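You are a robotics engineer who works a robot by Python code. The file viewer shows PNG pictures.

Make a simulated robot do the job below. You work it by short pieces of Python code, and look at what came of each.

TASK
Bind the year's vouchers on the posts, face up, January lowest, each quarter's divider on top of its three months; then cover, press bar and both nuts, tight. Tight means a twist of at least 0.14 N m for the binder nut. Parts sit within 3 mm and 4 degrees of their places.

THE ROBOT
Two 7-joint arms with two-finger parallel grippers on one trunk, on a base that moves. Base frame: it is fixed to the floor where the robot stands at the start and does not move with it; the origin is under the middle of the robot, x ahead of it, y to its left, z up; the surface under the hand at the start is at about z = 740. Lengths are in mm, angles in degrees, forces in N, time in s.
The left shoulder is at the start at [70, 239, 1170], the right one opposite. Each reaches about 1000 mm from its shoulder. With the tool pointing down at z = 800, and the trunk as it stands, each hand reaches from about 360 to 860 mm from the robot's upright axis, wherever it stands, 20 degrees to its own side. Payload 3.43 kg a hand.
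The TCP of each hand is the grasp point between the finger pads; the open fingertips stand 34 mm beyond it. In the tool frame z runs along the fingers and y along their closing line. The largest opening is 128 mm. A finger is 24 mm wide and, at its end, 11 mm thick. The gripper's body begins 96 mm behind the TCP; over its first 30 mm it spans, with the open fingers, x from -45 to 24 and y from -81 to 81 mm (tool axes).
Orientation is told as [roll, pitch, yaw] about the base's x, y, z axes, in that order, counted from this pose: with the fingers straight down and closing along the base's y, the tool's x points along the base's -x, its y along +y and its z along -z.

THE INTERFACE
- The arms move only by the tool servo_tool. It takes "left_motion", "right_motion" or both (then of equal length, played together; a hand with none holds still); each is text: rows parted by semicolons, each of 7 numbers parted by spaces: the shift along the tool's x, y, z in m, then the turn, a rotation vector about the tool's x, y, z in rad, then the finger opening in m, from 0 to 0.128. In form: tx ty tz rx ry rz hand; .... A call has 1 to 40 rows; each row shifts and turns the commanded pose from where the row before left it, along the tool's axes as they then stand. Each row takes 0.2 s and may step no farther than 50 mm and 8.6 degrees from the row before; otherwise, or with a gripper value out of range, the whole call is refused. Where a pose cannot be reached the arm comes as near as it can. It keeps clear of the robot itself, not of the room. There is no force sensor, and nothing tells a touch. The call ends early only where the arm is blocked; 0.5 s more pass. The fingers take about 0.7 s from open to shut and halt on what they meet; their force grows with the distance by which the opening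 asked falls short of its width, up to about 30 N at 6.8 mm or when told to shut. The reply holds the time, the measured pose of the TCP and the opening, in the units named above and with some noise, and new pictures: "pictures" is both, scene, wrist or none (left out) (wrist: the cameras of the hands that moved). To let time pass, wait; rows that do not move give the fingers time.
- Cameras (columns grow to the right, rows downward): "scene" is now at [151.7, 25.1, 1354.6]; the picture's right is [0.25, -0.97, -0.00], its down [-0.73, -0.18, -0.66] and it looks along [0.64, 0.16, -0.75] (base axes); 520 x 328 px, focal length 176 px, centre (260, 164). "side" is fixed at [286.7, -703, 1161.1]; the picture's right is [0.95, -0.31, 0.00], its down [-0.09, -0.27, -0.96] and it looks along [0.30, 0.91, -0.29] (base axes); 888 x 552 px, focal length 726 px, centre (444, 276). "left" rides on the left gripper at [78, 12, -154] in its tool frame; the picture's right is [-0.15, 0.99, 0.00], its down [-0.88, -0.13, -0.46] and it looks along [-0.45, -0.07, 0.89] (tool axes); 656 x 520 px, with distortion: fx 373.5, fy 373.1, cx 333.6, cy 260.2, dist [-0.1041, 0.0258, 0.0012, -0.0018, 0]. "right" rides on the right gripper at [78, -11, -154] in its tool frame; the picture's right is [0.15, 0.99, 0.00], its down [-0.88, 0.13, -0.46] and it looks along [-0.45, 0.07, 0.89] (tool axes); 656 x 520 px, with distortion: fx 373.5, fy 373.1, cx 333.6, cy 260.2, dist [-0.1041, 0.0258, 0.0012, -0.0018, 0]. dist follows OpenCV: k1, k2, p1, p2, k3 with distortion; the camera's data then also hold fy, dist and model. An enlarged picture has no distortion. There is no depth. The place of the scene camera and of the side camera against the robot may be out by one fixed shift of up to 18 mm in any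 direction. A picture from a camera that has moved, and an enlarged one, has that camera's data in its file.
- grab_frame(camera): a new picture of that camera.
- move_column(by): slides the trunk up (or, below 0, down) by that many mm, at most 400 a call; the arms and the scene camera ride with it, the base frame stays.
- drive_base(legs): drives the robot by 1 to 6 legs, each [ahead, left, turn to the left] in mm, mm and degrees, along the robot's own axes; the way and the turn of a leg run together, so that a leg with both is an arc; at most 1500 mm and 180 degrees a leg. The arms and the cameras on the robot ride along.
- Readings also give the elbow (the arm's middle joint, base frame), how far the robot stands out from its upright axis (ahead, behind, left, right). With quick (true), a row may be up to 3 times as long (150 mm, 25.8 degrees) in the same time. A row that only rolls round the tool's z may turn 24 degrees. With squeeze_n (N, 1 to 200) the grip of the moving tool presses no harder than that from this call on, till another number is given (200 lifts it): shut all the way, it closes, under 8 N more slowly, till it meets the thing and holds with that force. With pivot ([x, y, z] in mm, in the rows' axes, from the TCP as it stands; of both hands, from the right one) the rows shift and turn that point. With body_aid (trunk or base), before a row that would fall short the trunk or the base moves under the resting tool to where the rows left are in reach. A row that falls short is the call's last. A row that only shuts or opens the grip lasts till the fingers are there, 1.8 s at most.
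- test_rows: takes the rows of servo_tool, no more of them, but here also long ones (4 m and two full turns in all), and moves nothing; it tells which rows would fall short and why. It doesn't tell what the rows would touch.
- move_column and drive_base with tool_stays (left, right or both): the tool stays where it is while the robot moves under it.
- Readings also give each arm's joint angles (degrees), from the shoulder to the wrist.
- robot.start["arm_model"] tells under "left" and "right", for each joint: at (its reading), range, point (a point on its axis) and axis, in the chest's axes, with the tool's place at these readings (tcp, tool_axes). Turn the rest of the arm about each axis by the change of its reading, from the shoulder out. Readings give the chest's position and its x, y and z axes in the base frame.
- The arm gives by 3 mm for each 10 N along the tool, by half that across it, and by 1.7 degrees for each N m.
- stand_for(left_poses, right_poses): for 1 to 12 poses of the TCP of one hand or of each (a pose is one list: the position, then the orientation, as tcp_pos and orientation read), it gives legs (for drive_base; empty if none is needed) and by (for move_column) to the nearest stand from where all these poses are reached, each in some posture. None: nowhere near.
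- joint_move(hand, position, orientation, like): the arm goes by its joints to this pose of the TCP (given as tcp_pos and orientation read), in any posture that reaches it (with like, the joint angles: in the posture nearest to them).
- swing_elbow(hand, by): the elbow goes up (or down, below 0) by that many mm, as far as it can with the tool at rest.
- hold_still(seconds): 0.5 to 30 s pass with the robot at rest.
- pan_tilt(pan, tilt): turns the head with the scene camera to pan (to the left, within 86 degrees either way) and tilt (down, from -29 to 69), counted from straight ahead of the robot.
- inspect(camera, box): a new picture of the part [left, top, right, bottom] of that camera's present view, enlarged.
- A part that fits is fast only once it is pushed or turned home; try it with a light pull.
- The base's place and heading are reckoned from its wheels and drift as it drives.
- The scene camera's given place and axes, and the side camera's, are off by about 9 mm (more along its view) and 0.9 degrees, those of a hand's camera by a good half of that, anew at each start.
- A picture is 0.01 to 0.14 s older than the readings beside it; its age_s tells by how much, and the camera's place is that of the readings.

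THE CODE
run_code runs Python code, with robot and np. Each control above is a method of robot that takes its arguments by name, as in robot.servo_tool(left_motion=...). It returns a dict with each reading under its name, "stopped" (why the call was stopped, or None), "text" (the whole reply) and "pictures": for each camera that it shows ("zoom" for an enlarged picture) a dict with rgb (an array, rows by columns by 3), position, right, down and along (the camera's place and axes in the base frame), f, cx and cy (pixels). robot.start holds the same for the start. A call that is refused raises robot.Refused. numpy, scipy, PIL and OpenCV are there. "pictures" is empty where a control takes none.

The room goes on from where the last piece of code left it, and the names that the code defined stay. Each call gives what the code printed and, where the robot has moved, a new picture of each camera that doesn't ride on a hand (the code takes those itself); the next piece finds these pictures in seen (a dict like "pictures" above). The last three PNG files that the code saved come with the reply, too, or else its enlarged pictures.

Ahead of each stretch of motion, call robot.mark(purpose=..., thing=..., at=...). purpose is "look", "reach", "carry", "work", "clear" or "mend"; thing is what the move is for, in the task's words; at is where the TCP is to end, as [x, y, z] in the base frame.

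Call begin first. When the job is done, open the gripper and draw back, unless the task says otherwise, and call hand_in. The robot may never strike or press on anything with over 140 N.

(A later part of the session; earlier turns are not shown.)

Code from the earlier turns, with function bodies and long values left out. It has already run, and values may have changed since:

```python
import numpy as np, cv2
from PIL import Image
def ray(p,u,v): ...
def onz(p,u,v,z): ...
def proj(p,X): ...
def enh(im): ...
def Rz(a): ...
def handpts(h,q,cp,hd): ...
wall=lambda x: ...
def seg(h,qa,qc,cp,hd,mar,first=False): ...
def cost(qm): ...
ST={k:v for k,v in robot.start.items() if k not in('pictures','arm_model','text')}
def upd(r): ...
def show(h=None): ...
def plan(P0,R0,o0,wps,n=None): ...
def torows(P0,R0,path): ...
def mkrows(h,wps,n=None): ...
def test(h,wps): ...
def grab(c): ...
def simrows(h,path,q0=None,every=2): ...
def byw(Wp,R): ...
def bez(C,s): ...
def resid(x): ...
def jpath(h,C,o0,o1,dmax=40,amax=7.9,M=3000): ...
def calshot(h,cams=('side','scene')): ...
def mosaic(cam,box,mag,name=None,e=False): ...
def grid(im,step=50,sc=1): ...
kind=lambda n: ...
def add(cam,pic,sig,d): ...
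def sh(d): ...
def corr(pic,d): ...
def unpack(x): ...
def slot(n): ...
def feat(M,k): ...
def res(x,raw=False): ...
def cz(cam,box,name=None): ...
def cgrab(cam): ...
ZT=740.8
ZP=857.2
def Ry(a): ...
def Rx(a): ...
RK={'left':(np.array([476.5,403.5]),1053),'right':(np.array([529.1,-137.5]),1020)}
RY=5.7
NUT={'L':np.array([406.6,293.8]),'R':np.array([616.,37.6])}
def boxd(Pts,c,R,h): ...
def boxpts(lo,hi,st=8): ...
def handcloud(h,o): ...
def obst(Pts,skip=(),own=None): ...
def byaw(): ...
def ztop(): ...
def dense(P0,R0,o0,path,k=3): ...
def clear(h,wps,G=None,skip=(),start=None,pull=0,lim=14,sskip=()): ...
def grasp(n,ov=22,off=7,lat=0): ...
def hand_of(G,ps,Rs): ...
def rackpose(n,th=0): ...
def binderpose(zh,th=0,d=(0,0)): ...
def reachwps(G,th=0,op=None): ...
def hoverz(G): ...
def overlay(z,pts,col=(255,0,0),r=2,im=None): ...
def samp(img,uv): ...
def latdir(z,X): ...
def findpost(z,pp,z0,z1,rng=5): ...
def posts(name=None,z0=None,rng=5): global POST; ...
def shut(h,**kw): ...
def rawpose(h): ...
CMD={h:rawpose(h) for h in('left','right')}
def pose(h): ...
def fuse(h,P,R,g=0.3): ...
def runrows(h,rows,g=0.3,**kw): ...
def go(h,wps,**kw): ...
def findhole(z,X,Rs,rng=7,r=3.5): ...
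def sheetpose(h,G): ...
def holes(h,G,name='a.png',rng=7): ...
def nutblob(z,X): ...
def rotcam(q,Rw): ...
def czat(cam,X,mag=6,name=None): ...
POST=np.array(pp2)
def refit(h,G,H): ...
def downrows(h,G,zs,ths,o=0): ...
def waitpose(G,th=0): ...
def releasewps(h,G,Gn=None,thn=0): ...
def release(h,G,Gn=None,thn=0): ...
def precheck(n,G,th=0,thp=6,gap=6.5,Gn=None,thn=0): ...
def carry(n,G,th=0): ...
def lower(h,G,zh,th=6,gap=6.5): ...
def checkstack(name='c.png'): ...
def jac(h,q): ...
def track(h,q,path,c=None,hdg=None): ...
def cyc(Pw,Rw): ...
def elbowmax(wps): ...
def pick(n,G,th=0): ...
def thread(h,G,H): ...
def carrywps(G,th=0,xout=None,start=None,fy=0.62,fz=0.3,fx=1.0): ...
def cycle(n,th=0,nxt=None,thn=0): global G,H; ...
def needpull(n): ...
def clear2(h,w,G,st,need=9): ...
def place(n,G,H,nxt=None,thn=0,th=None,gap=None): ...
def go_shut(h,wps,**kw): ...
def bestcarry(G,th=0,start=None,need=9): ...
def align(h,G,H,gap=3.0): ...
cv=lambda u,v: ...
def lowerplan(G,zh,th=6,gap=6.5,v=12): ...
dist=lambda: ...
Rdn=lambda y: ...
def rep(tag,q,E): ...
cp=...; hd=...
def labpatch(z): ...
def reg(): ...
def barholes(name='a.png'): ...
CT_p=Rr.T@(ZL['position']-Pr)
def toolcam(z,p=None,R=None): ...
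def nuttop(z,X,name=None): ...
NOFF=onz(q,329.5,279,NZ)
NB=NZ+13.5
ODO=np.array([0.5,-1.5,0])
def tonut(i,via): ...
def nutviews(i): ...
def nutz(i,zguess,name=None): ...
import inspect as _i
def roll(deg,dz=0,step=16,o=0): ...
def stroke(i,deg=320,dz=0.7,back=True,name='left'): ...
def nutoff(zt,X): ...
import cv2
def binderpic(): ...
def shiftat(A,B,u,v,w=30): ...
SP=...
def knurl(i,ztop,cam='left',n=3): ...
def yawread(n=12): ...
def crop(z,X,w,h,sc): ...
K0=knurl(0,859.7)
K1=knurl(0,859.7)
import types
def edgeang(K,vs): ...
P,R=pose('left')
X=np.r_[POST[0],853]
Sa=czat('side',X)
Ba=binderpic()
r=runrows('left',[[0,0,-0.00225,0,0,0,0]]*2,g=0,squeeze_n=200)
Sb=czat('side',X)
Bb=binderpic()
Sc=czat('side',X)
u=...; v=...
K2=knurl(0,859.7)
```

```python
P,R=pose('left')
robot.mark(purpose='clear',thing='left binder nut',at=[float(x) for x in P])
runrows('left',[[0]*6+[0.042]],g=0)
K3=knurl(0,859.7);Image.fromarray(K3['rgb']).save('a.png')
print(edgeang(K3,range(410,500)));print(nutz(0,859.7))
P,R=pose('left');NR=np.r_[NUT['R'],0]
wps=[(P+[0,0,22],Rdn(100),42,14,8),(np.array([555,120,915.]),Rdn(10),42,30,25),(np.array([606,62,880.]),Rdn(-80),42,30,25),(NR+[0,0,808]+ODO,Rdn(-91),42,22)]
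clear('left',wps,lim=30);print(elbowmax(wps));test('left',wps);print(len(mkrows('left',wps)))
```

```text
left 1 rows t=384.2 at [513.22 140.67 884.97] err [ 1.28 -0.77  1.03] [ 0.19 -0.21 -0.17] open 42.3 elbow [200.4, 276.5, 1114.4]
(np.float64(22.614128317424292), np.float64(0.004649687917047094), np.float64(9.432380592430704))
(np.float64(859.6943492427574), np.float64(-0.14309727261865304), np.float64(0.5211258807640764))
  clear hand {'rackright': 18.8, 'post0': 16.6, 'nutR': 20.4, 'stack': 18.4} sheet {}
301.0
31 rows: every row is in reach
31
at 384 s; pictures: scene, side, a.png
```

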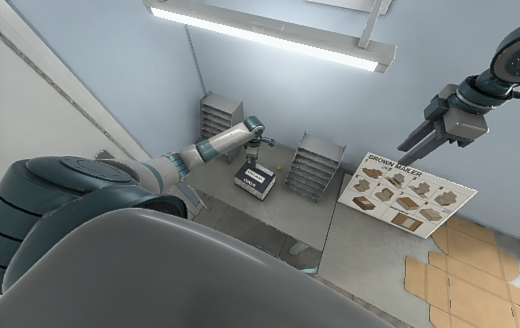

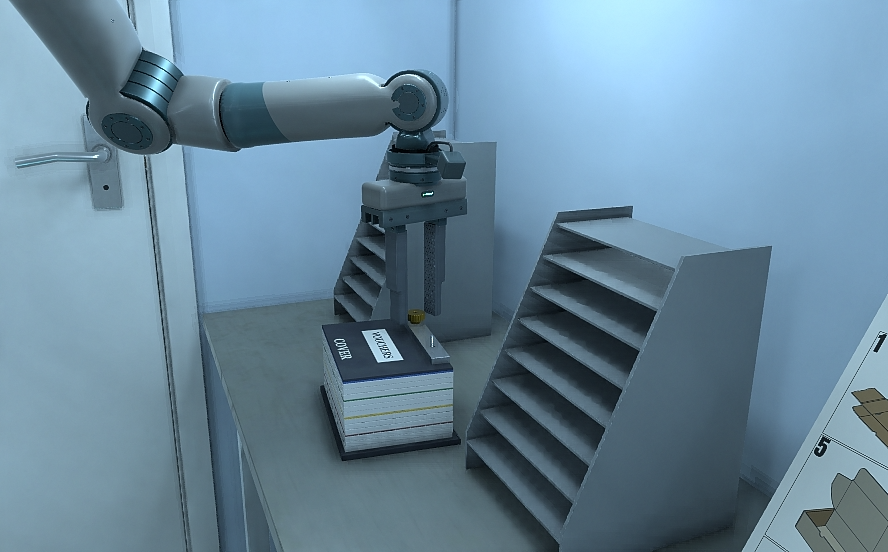

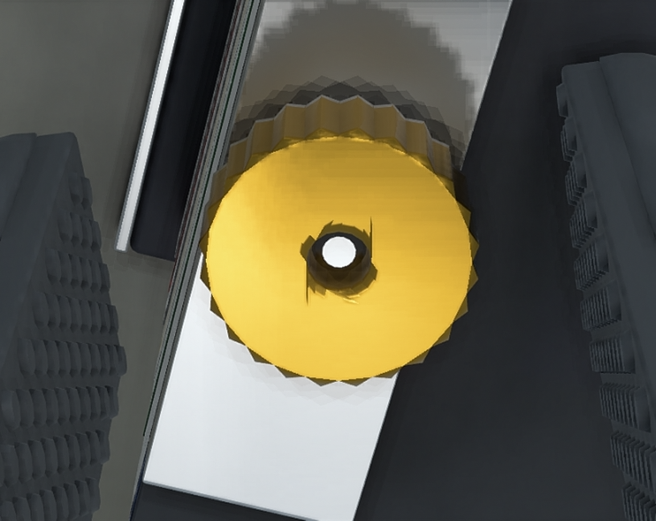

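```python
robot.mark(purpose='reach',thing='right binder nut',at=[616.,37.6,777.])
go('left',wps);show('left')
X=np.r_[NUT['R'],754.3];zl=czat('left',X,4);Image.fromarray(zl['rgb']).save('a.png');Image.fromarray(grab('left')['rgb']).save('b.png')
tc=toolcam(zl);print(proj(tc,np.array([0,0,54.8])))
```

```text
left 31 rows t=390.9 at [617.01  35.71 808.39] err [ 1.7 -1.3  1.3] [-0.1  0.2 -0.1] open 42.3 elbow [348.7, 189.9, 1185.2]
left [618.2, 34.8, 809.3] [-0.2, -0.1, -91.1] open 42.3 elbow [348.7, 189.9, 1185.2] q [49.8, 19.4, -77.6, 57.5, 58.3, -68.6, -55.3]
[354.48 283.06]
at 391 s; pictures: scene, side, a.png, b.png
```

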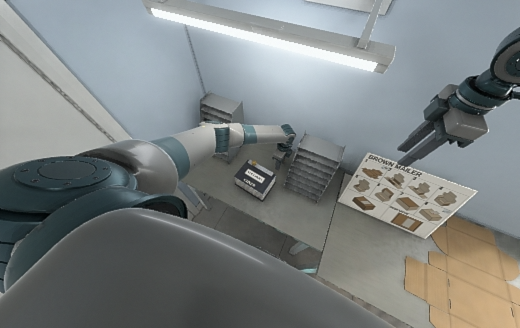

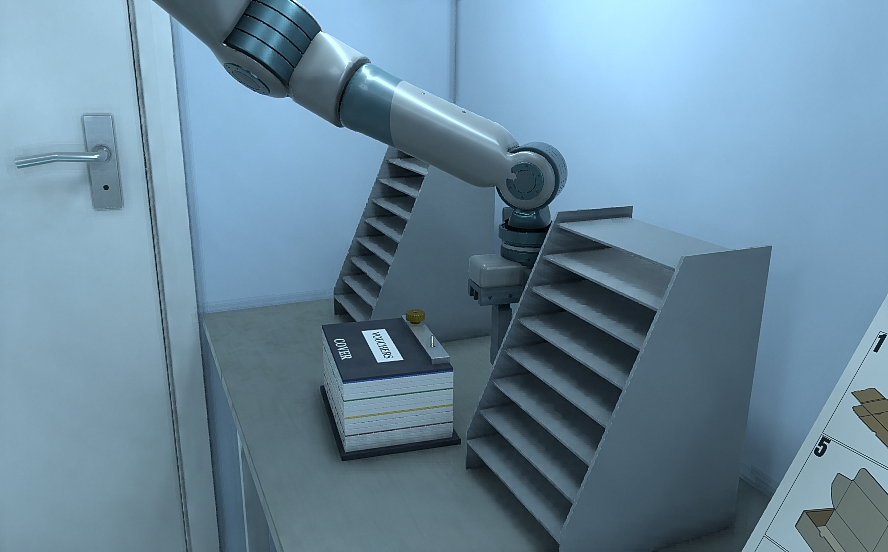

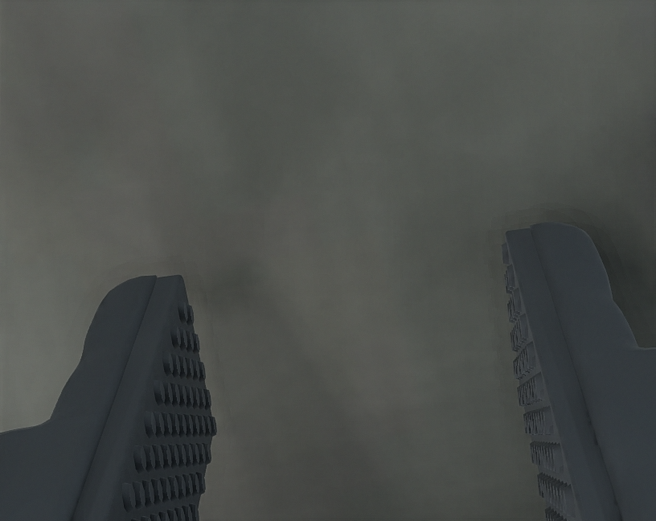

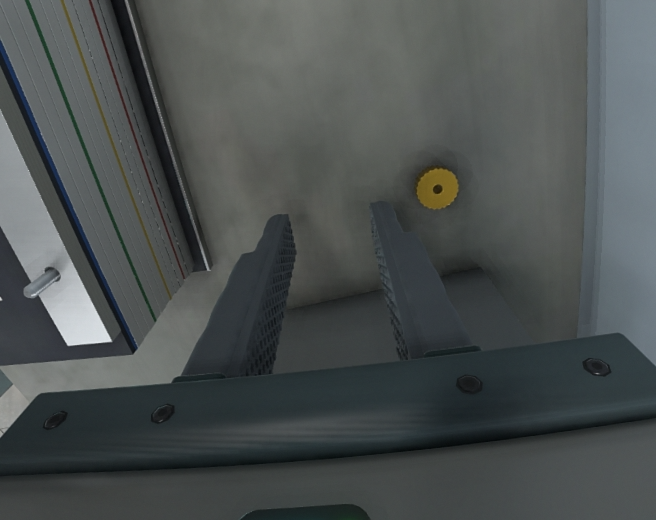

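```python
g=grab('left');P,R=pose('left')
print('raw',onz(g,438,189,754.3))
X=onz(g,438,189,754.3);zl=czat('left',X,4);c,s,_=findhole(zl,X,np.eye(3),5,2.9);print(c,s)
tc=toolcam(zl);q=onz(tc,*c,809.0-754.3);print('tool',q,'base',P+R@q)
Image.fromarray(zl['rgb']).save('a.png')
for uv in [(588,20),(586,150),(580,320),(482,268),(440,274),(380,291),(290,308),(212,269)]: print(uv,onz(g,*uv,ZT))
print(RK,RY)
sc=czat('scene',np.r_[X[:2],800],3);Image.fromarray(sc['rgb']).save('b.png')
Image.fromarray(enh(g['rgb'])).resize((1312,1040)).save('c.png')
```

```text
raw [681.97  42.1  754.3 ]
[327.72 277.13] 0.7934189414319719
tool [ 8.14 63.27 54.7 ] base [680.36  42.69 753.62]
(588, 20) [772.61 120.54 740.8 ]
(586, 150) [778.47  48.98 740.8 ]
(580, 320) [792.33 -83.12 740.8 ]
(482, 268) [713.35 -23.63 740.8 ]
(440, 274) [683.93 -23.52 740.8 ]
(380, 291) [641.26 -30.34 740.8 ]
(290, 308) [575.53 -34.13 740.8 ]
(212, 269) [529.32   6.09 740.8 ]
{'left': (array([476.5, 403.5]), 1053), 'right': (array([ 529.1, -137.5]), 1020)} 5.7
at 391 s; pictures: a.png, b.png, c.png
```

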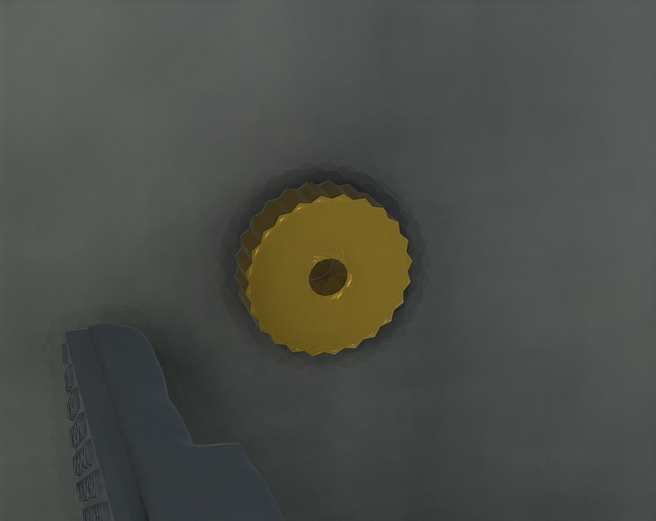

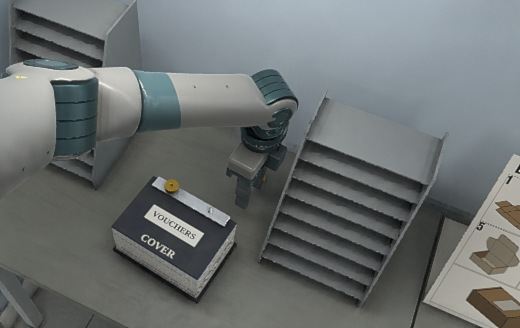

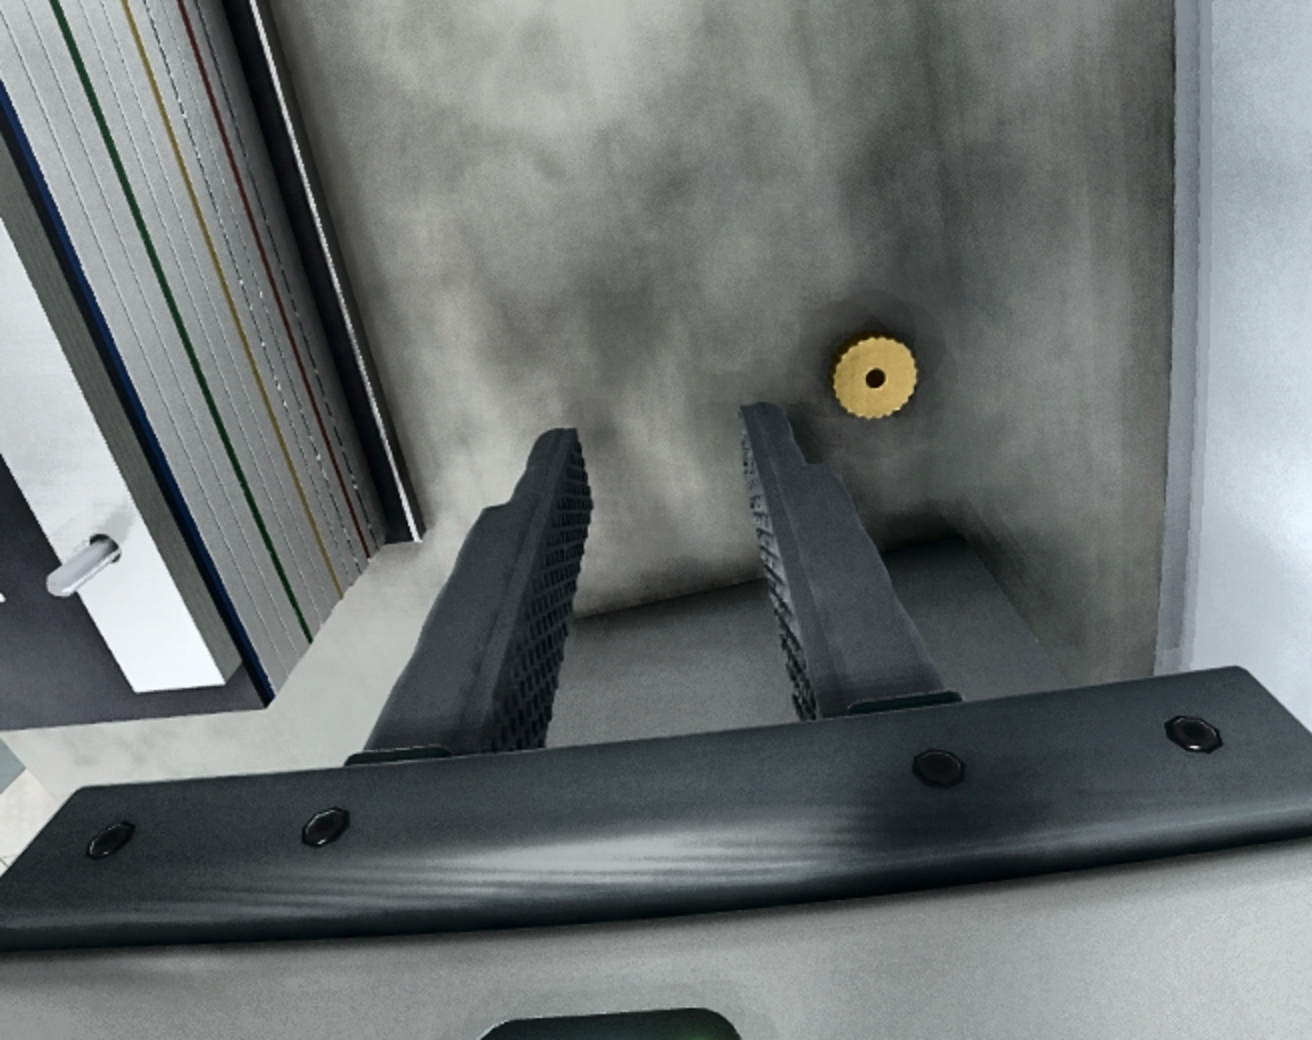

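```python
s0=robot.start['pictures']['scene']
im=Image.fromarray(s0['rgb']).resize((520*4,328*4),Image.BICUBIC)
from PIL import ImageDraw
d=ImageDraw.Draw(im)
for Q,col in (([616,37.6,754.3],'red'),([680.4,42.7,754.3],'lime')):
    u,v=(proj(s0,np.array(Q))+0.5)*4;d.ellipse([u-22,v-22,u+22,v+22],outline=col)
im.crop((int(u-400),int(v-250),int(u+400),int(v+350))).save('c.png')
P,R=pose('left');T=P+R@np.array([q[0],q[1],0]);NUT['R']=T[:2].copy();print(T)
wps=[(np.r_[T[:2],806],R,42,20,12),(np.r_[T[:2],793],R,42,9)]
clear('left',wps+[(np.r_[T[:2],777],R,42,9)],lim=30);test('left',wps+[(np.r_[T[:2],777],R,42,9)])
```

```text
[680.42  42.72 808.32]
  clear hand {'table': 2.2, 'rackright': 18.4, 'nutR': 8.0} sheet {}
8 rows: left hand would fall short: row 7, 8 (row 7: the arm is stretched; short by 4.0 mm and 0.0 degrees; the last pose is in reach with the trunk moved by -150.0 mm; with body_aid the robot looks for a place from which the rows are in reach)
at 391 s; pictures: scene, side, c.png
```

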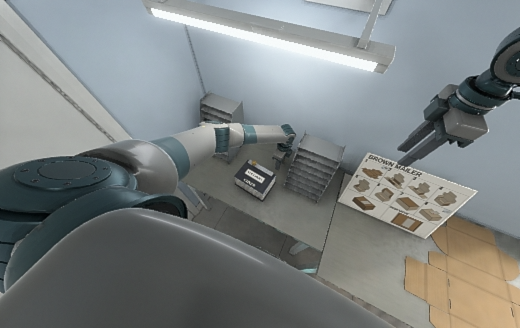

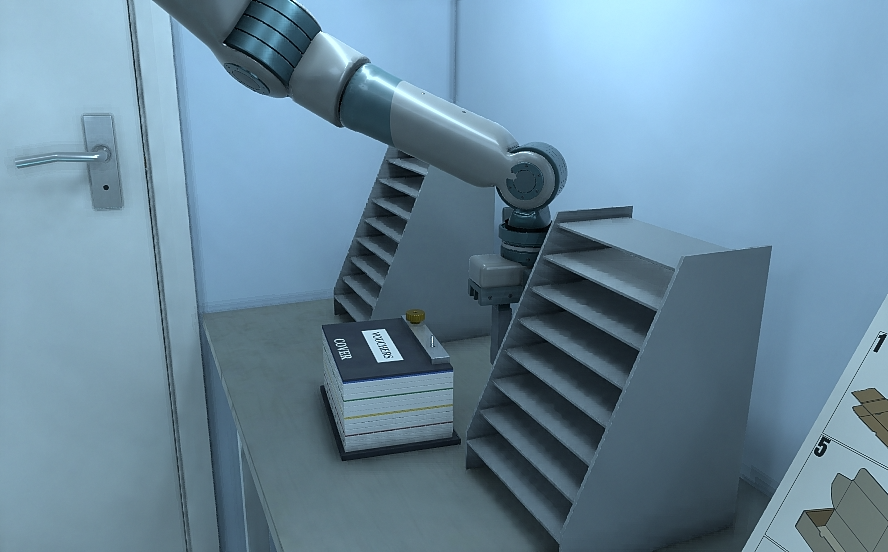

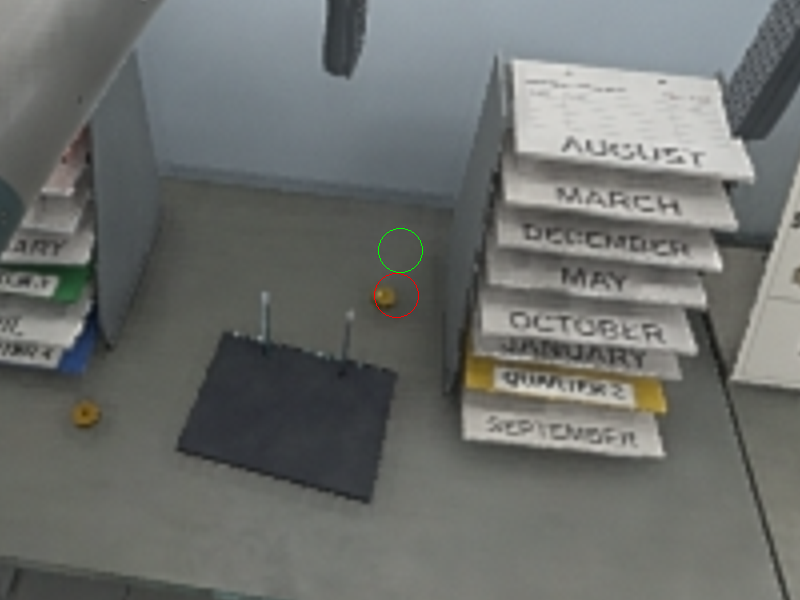

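```python
sc=grab('scene')
for Q in ([616,37.6,754.3],[680.4,42.7,754.3]): print(Q,proj(sc,np.array(Q)))
print('left nut',proj(sc,np.r_[POST[0],859.7]))
import os,glob
print(sorted(glob.glob('*.png'))[:60])
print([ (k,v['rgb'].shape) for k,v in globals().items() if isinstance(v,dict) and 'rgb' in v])
r=robot.stand_for(left_poses=[[680.4,42.7,777,0,0,-91],[512,61,885,0,0,88],[512,61,885,0,0,-160]]);print(r['text'])
```

```text
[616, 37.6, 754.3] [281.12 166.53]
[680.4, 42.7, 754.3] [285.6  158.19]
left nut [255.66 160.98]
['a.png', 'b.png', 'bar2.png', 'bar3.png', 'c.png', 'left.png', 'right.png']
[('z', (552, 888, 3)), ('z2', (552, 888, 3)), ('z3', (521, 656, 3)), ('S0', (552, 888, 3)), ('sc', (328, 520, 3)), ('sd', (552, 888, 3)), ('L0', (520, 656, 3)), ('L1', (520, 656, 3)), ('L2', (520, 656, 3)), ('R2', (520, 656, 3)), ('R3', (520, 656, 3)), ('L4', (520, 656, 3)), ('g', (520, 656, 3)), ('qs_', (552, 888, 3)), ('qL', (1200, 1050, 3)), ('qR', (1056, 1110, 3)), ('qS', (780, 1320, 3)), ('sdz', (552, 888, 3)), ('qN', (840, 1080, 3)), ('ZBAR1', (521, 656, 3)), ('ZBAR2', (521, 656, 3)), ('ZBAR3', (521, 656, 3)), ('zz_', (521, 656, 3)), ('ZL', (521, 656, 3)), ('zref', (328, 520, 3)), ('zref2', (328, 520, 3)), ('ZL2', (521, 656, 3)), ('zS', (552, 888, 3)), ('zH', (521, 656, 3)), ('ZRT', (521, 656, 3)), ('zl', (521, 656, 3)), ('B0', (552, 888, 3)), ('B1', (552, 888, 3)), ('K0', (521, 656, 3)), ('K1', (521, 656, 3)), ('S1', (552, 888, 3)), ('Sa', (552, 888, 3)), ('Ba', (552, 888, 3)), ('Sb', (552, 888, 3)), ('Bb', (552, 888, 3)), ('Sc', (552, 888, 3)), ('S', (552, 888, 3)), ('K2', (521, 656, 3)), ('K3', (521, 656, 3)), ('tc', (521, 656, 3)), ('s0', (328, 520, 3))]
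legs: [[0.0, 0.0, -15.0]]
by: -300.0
at 391 s; pictures: scene, side
```

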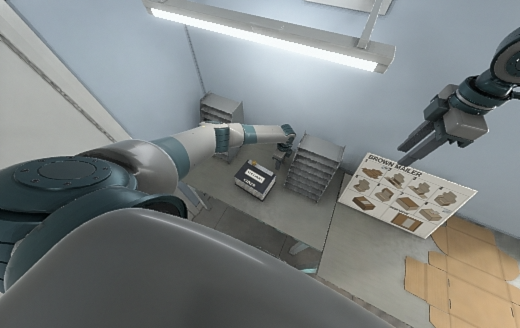

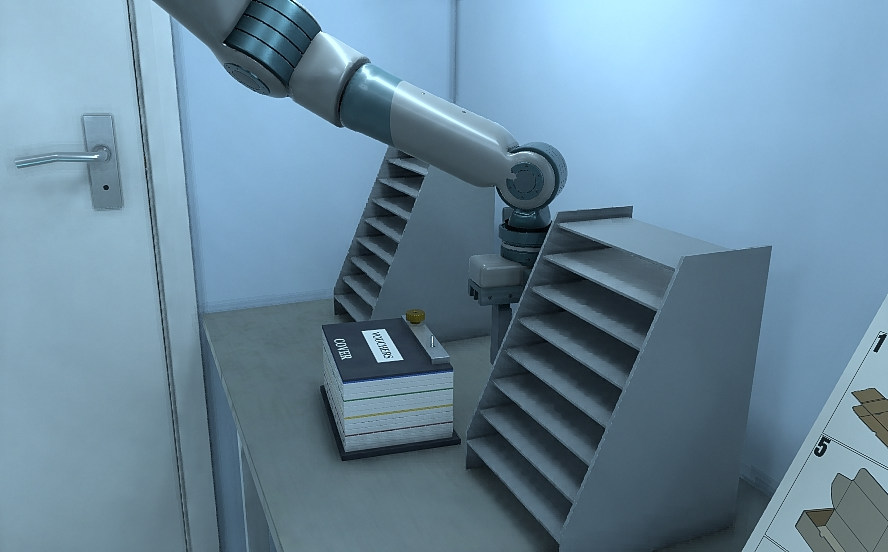

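```python
gr=grab('right');Image.fromarray(gr['rgb']).save('a.png')
Image.fromarray(sc['rgb']).resize((1300,820),Image.BICUBIC).save('b.png')
Image.fromarray(s0['rgb']).resize((1300,820),Image.BICUBIC).save('c.png')
print(sc['position'],s0['position'],gr['position'])
for uv in [(388,70),(397,50),(150,10)]:
    o_,d_=ray(sc,*uv);print(uv,[np.round(o_+d_*(x-o_[0])/d_[0]) for x in (500,600,700,780)])
```

```text
[ 114.  -138.  1618.9] [ 151.7   25.1 1354.6] [ 568.1 -404.2 1434.8]
(388, 70) [array([ 500., -167., 1438.]), array([ 600., -175., 1391.]), array([ 700., -182., 1344.]), array([ 780., -188., 1306.])]
(397, 50) [array([ 500., -162., 1470.]), array([ 600., -169., 1431.]), array([ 700., -175., 1393.]), array([ 780., -180., 1362.])]
(150, 10) [array([ 500.,  490., 1417.]), array([ 600.,  652., 1364.]), array([ 700.,  815., 1312.]), array([ 780.,  945., 1270.])]
at 391 s; pictures: a.png, b.png, c.png
```

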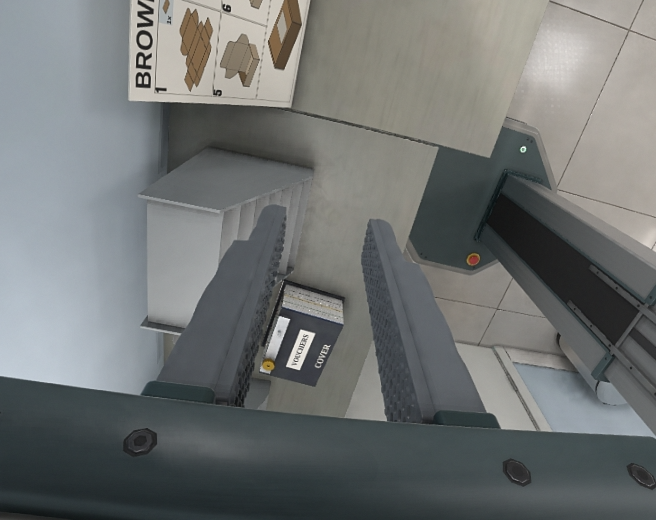

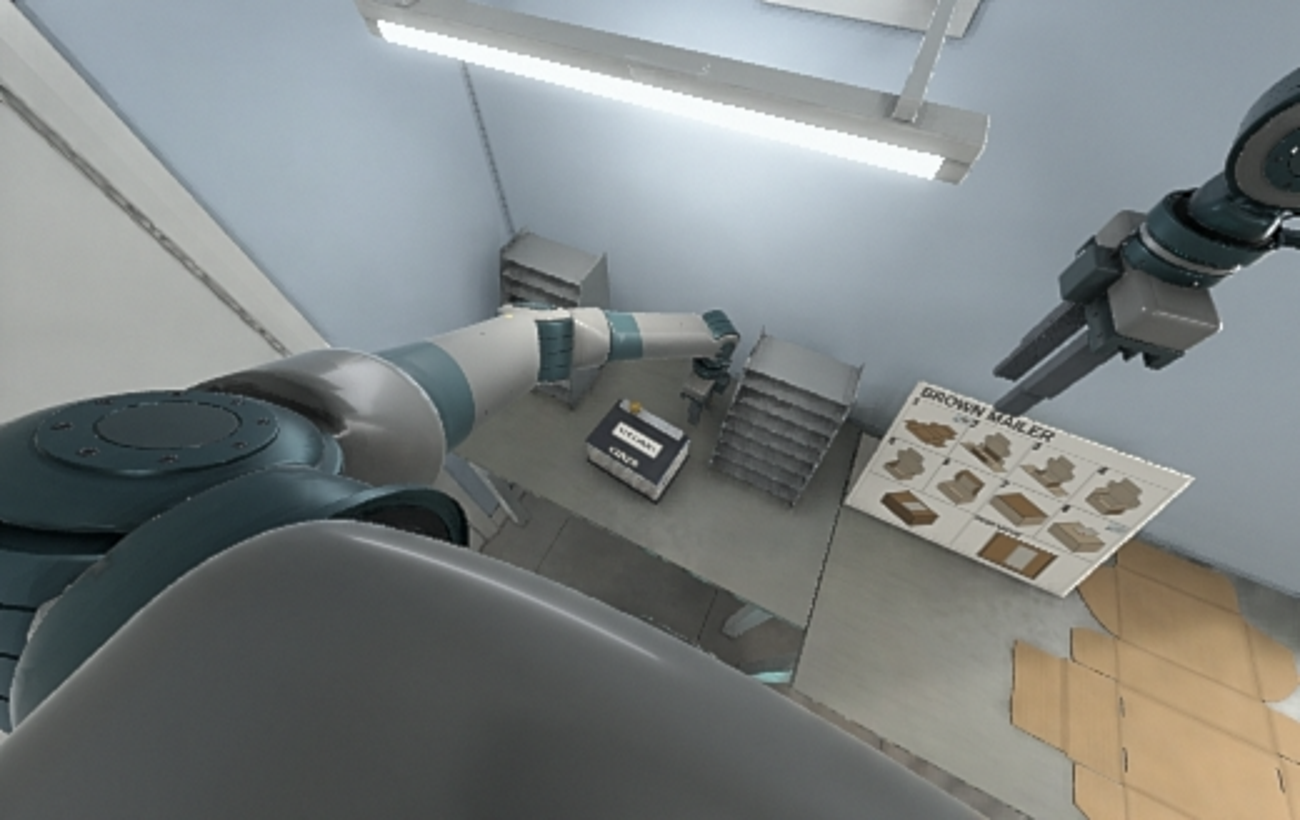

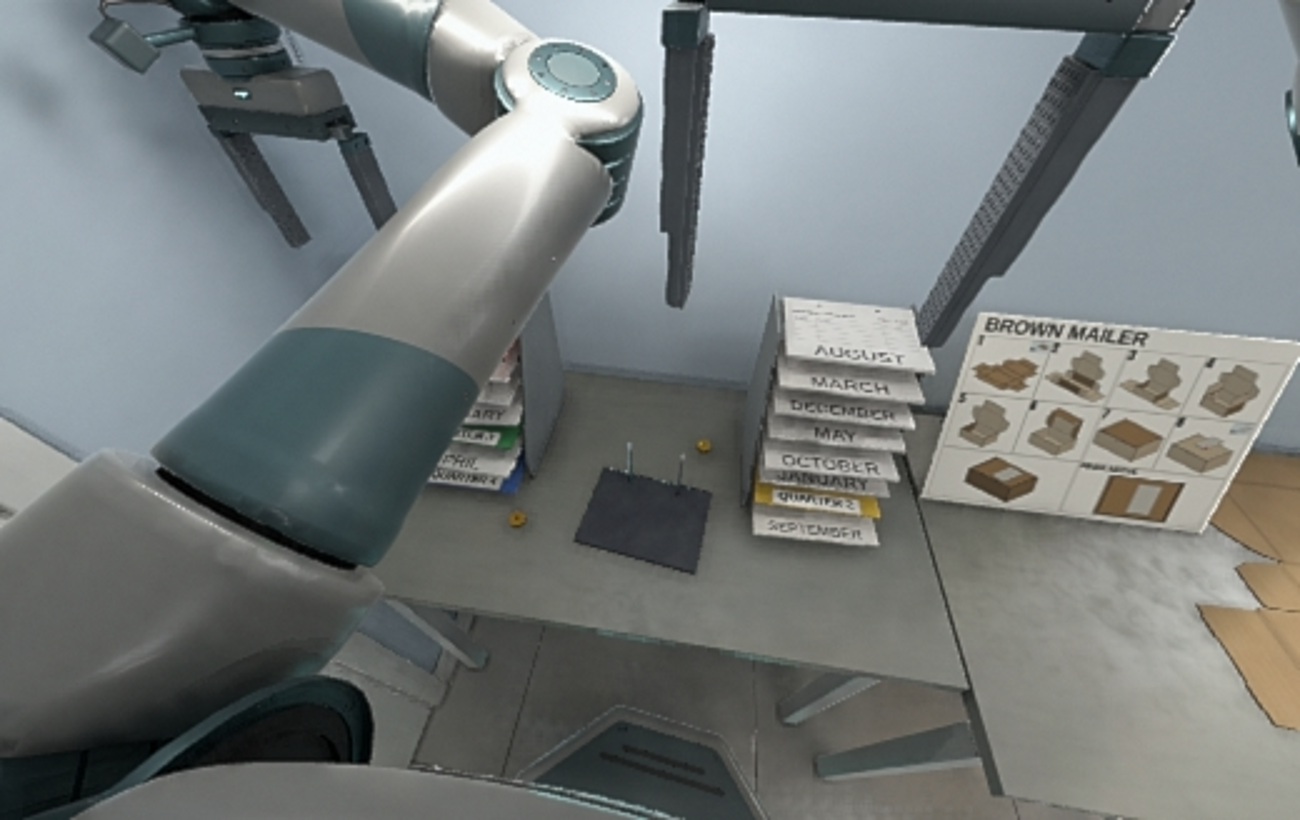

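```python
robot.mark(purpose='mend',thing='right binder nut: it lies farther back, bring it within reach',at=[float(T[0]),float(T[1]),793.])
r=upd(robot.move_column(by=-80,tool_stays='left'));print(r['stopped']);show();print(ST['chest position'],cp,hd,ST['robot x, y, heading'])
cp=np.array(ST['chest position'],float)
CMD['right']=rawpose('right');print(fuse('left',*pose('left'),0.6))
P,R=pose('left');X=np.r_[NUT['R'],754.3];zl=czat('left',X,4);c,s,_=findhole(zl,X,np.eye(3),8,2.9)
q=onz(toolcam(zl),*c,P[2]+0.5-754.3);T=P+R@np.array([q[0],q[1],0]);print(q,s,T)
wps=[(np.r_[T[:2],806],Rdn(-91),42,20,12),(np.r_[T[:2],793],Rdn(-91),42,9)]
test('left',wps+[(np.r_[T[:2],777],R,42,9)])
if s>0.5 and np.linalg.norm(T[:2]-NUT['R'])<6:
    robot.mark(purpose='reach',thing='right binder nut',at=[float(T[0]),float(T[1]),777.])
    go('left',wps);P,R=pose('left')
    zl=czat('left',X,4);c,s,_=findhole(zl,X,np.eye(3),8,2.9);q=onz(toolcam(zl),*c,P[2]+0.5-754.3);print(q,s)
Image.fromarray(zl['rgb']).save('a.png')
```

```text
None
left [618.4, 35.2, 809.8] [0.0, 0.0, -91.1] open 42.3 elbow [355.4, 234.4, 1141.4] q [54.2, 25.1, -77.5, 71.8, 60.1, -76.6, -48.6]
right [541.8, -328.8, 1201.7] [0.1, -0.2, 100.0] open 39.9 elbow [444.8, -636.3, 1331.9] q [81.7, 38.2, -67.3, 113.8, 90.9, -108.5, -21.2]
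[-8.9, -187.6, 1370.2] [ -10.  -187.6 1447.7] 4.2 [-14.9, -186.1, 4.3]
(array([ 1.39, -0.51,  1.41]), array([ 0.03, -0.06, -0.07]))
[ 8.18 64.93 55.44] 0.8103402561747982 [682.92  42.37 809.21]
8 rows: every row is in reach
  left 6 rows t=395.3 at [682.64  42.8  793.3 ] err [-0.92  1.43  1.  ] [ 0.1 -0.  -0.1] open 42.3 elbow [387.6, 170.0, 1146.2]
[-0.3   0.75 39.5 ] 0.3751702919252147
at 395 s; pictures: scene, side, a.png
```

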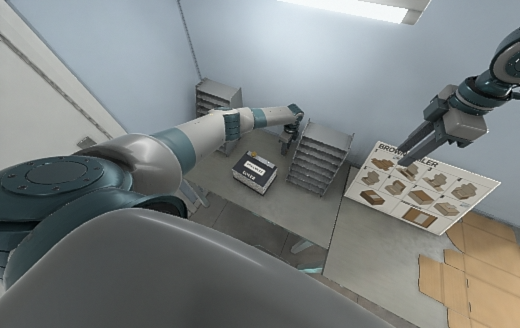

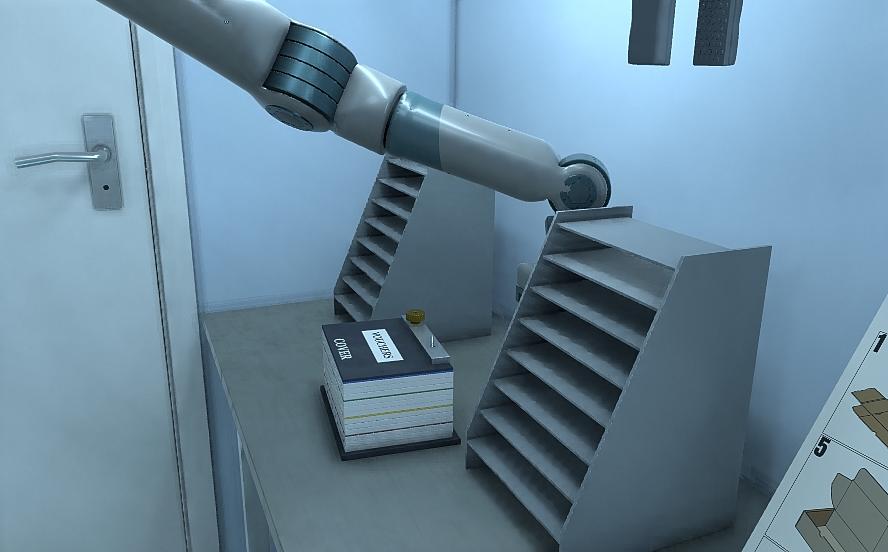

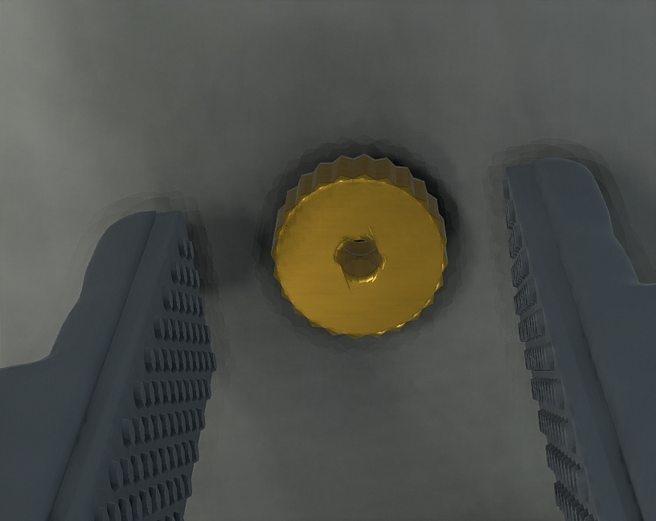

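```python
P,R=pose('left');T=P+R@np.array([q[0],q[1],0])
robot.mark(purpose='reach',thing='right binder nut',at=[float(T[0]),float(T[1]),777.])
go_shut('left',[(np.r_[T[:2],776.8],Rdn(-91),38,7)]);show('left')
zl=czat('left',np.r_[T[:2],754.3],6);Image.fromarray(zl['rgb']).save('a.png')
def nutfit(zl):
    """centre and size of the nut's top in the tool frame, from the outline facing the gripper"""
    im=zl['rgb'].astype(float);m=((im[...,0]-im[...,2])>0.35*im[...,0]+5).astype(np.uint8)
    m=cv2.morphologyEx(m,cv2.MORPH_CLOSE,np.ones((5,5),np.uint8));cs,_=cv2.findContours(m,cv2.RETR_EXTERNAL,cv2.CHAIN_APPROX_NONE);c=max(cs,key=cv2.contourArea)[:,0,:].astype(float)
    tc=toolcam(zl);Q=np.array([onz(tc,u,v,23.)[:2] for u,v in c]);c0=np.array([Q[:,0].min()+12.2,Q[:,1].mean()])
    a=np.degrees(np.arctan2(Q[:,1]-c0[1],-(Q[:,0]-c0[0])));Q=Q[np.abs(a)<70]
    A=np.c_[2*Q,np.ones(len(Q))];s=np.linalg.lstsq(A,(Q**2).sum(1),rcond=None)[0];return s[:2],np.sqrt(s[2]+s[0]**2+s[1]**2)
print('now',nutfit(zl));print('left nut held',nutfit(K1),nutfit(K2),'released',nutfit(K3))
P,R=pose('left');Rp=Rdn(90+byaw());Ph=np.r_[POST[1],ZP+6]-Rp@[NOFF[0],NOFF[1],NB]+ODO
wps=[(P+[0,0,30],R,0,16,14),(np.array([625,72,880.]),Rdn(-75),0,34,40),(np.array([555,80,925.]),Rdn(10),0,30,30),(Ph+[0,0,14],Rp,0,26,6),(Ph,Rp,0,7)]
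print(Ph);clear('left',wps,lim=30,skip=('nutR','table'));test('left',wps);print(elbowmax(wps))
```

```text
left 6 rows t=397.6 at [683.48  42.31 776.71] err [ 0.32 -0.58 -0.3 ] [ 0.5  -0.01 -0.1 ] open 23.1 elbow [386.8, 157.6, 1141.8]
left [683.7, 41.9, 776.5] [0.0, 0.5, -91.1] open 23.1 elbow [386.8, 157.6, 1141.8] q [56.1, 14.2, -75.7, 45.0, 62.2, -70.5, -63.8]
now (array([ 0.15, -0.09]), np.float64(12.146656884328983))
left nut held (array([-0.87, -0.08]), np.float64(12.22036384723221)) (array([-0.87, -0.1 ]), np.float64(12.212516127795366)) released (array([0.98, 0.46]), np.float64(11.835527715702716))
[513.13  60.71 900.02]
  clear hand {'rackright': 17.9, 'post1': 8.8} sheet {}
30 rows: every row is in reach
298.0
at 398 s; pictures: scene, side, a.png
```

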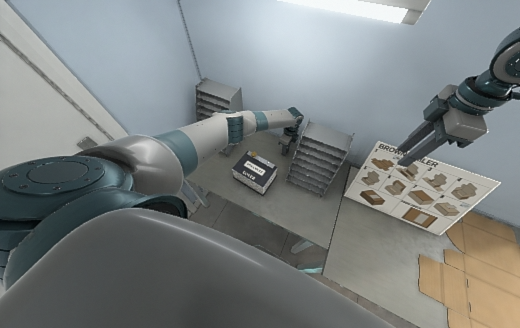

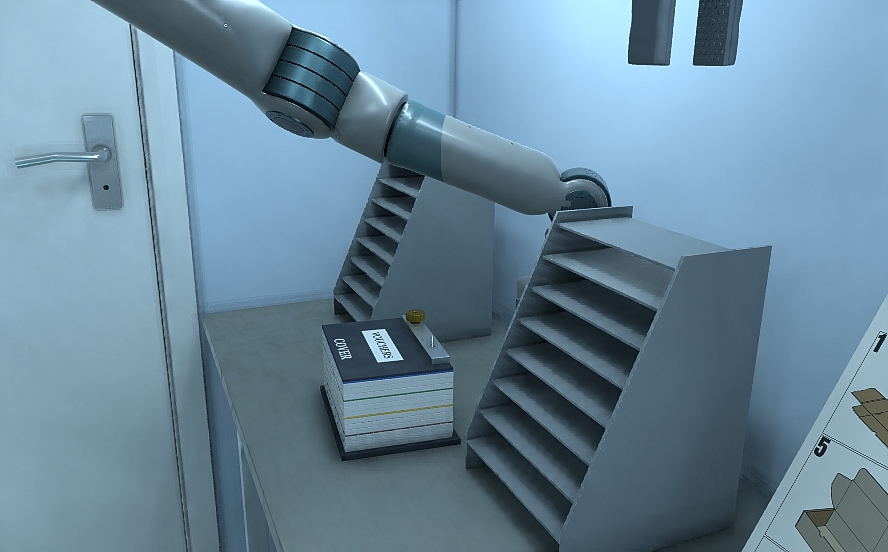

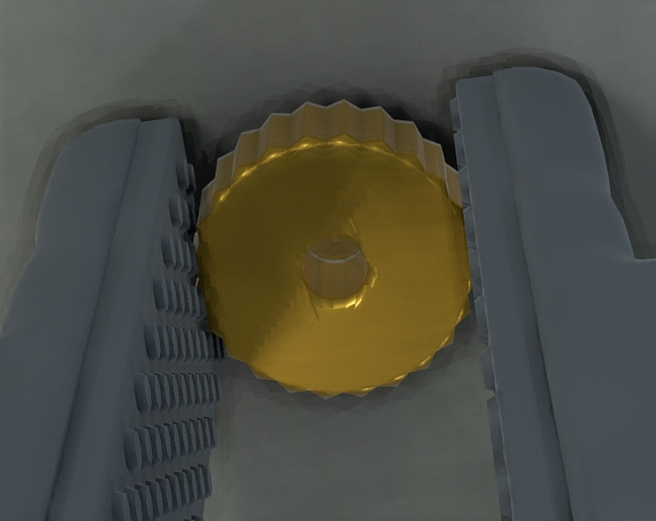

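```python
robot.mark(purpose='carry',thing='right binder nut onto the right post',at=[float(Ph[0]),float(Ph[1]),885.])
go('left',wps);show('left')
z,o,zl=nutviews(1)
P,R=pose('left');zn=czat('left',P+R@[0,0,30],6);print(nutfit(zn));Image.fromarray(zn['rgb']).save('c.png')
print(nutz(1,P[2]-22))
```

```text
left 30 rows t=403.9 at [512.7   60.89 900.13] err [-1.43  0.59  0.38] [ 0.1  -0.1   0.01] open 23.1 elbow [264.8, 290.7, 1088.0]
left [511.7, 61.3, 900.4] [-0.1, -0.1, 88.6] open 23.1 elbow [264.8, 290.7, 1088.0] q [37.9, 33.8, -51.4, 104.7, 50.1, -101.7, 136.1]
(array([ 0.19, -0.12]), np.float64(12.16358274664115))
(np.float64(879.1410772222509), np.float64(0.11301170249278325), np.float64(0.4918591843831643))
at 404 s; pictures: scene, side, a.png, b.png, c.png
```

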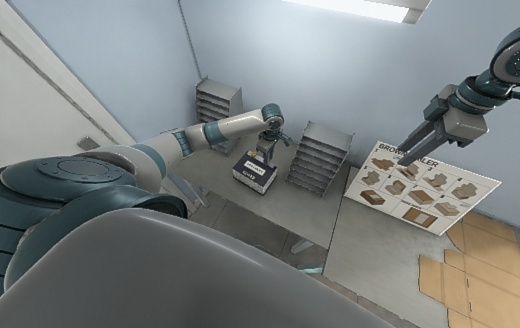

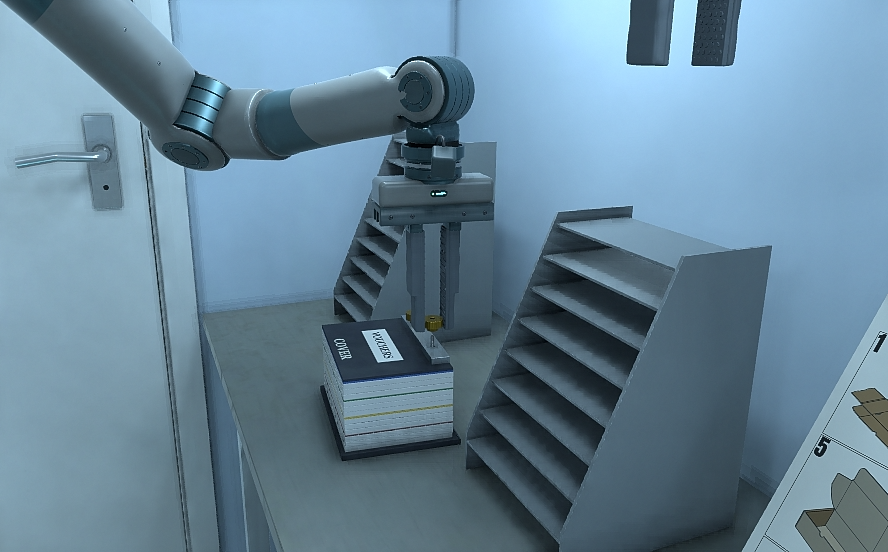

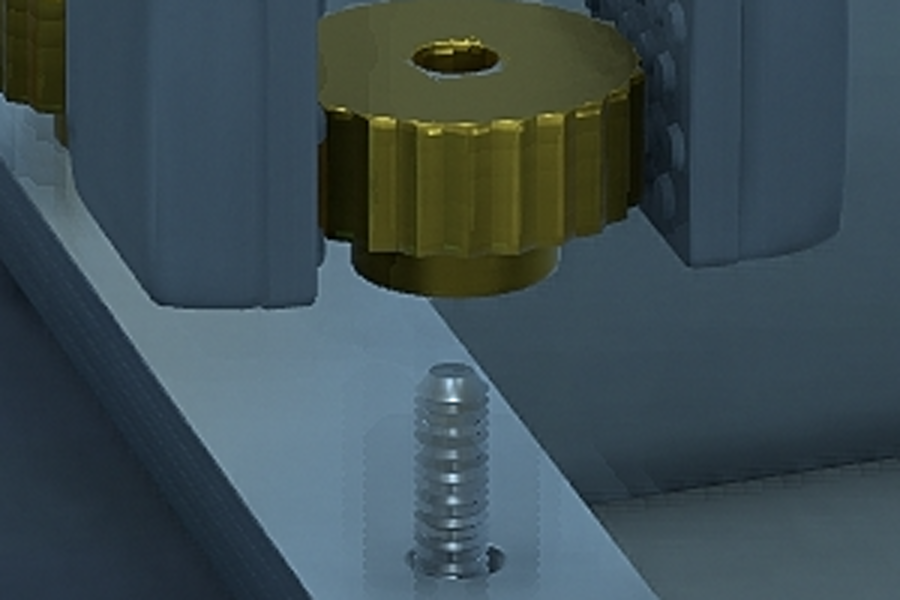

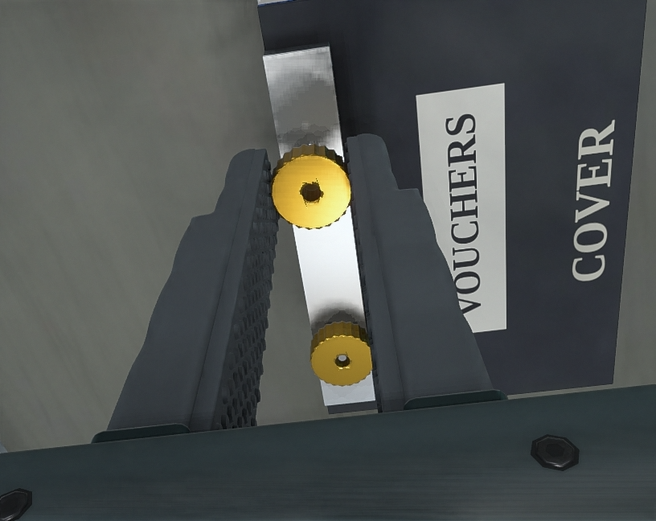

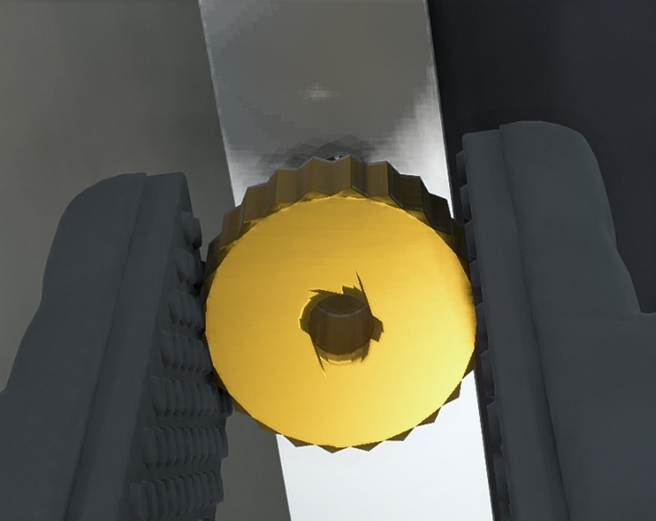

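```python
zp=czat('left',np.r_[POST[0],857.2],6);g_=zp['rgb'].astype(float);Image.fromarray(zp['rgb']).save('a.png')
u0,v0=proj(zp,np.r_[POST[0],857.2]).astype(int)
sub=g_[v0-40:v0+40,u0-40:u0+40];m=(sub[...,2]>0.8*sub[...,2].max())&(sub[...,2]>0.85*sub[...,0]);vv,uu=np.nonzero(m);uc,vc=uu.mean()+u0-40,vv.mean()+v0-40;print(uc,vc,m.sum())
P,R=pose('left')
for nz in (21.3,22,22.7):
    p0=onz(toolcam(zp),uc,vc,nz+21.94);p1=p0+R.T@np.r_[POST[1]-POST[0],0]
    c23=nutfit(zn)[0];cam=CT_p;cn=cam[:2]+(c23-cam[:2])*(nz-cam[2])/(23-cam[2])
    print(nz,'post1 in tool',p1,'nut',cn,'diff',p1[:2]-cn)
print(np.linalg.norm(POST[1]-POST[0]))
print('same check on left nut at K1',nutfit(K1)[0],[onz(toolcam(K1),348.5,253.5,nz+2.5) for nz in (21.2,)])
```

```text
338.4260869565217 257.1101449275362 345
21.3 post1 in tool [ 1.84  1.08 43.2 ] nut [ 0.91 -0.03] diff [0.94 1.11]
22 post1 in tool [ 1.3   1.05 43.9 ] nut [ 0.61 -0.07] diff [0.69 1.12]
22.7 post1 in tool [ 0.76  1.02 44.6 ] nut [ 0.31 -0.11] diff [0.44 1.12]
79.91945127334745
same check on left nut at K1 [-0.87 -0.08] [array([-0.4 , -0.01, 23.7 ])]
at 404 s; pictures: a.png
```

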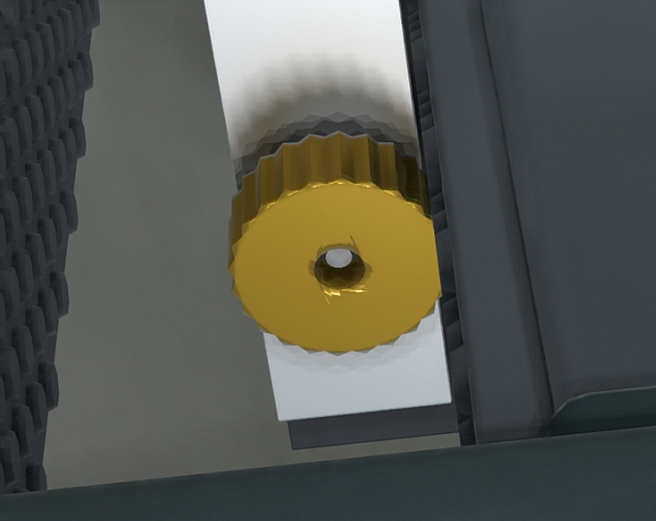

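```python
P,R=pose('left');P0_=P.copy()
robot.mark(purpose='carry',thing='right binder nut onto the right post',at=[float(P[0]-0.3),float(P[1]-0.5),float(P[2]-17.4)])
runrows('left',torows(P,R,[(P+[-0.3,-0.5,-4],R,0),(P+[-0.3,-0.5,-8],R,0),(P+[-0.3,-0.5,-11.5],R,0)]),g=0)
zz=nutz(1,879.14-11.5);print(zz)
if zz[0]<879.14-10.2:
    P,R=pose('left');runrows('left',torows(P,R,[(P+[0,0,-3],R,0),(P+[0,0,-6],R,0)]),g=0);print(nutz(1,862.9))
z,o,zl=nutviews(1)
```

```text
left 3 rows t=404.9 at [512.4   60.39 888.63] err [-0.4   0.01  0.37] [-0.03 -0.17 -0.2 ] open 23.1 elbow [264.2, 287.0, 1085.8]
(np.float64(867.2581095611395), np.float64(-0.4797587601676568), np.float64(0.4329773739010401))
  left 2 rows t=405.4 at [512.4   60.39 882.63] err [-1.    0.11  2.57] [-0.03 -0.07 -0.1 ] open 22.2 elbow [262.4, 291.2, 1083.6]
(np.float64(862.6649040799201), np.float64(-0.005257651956115743), np.float64(0.4674471112636367))
at 405 s; pictures: scene, side, a.png, b.png
```

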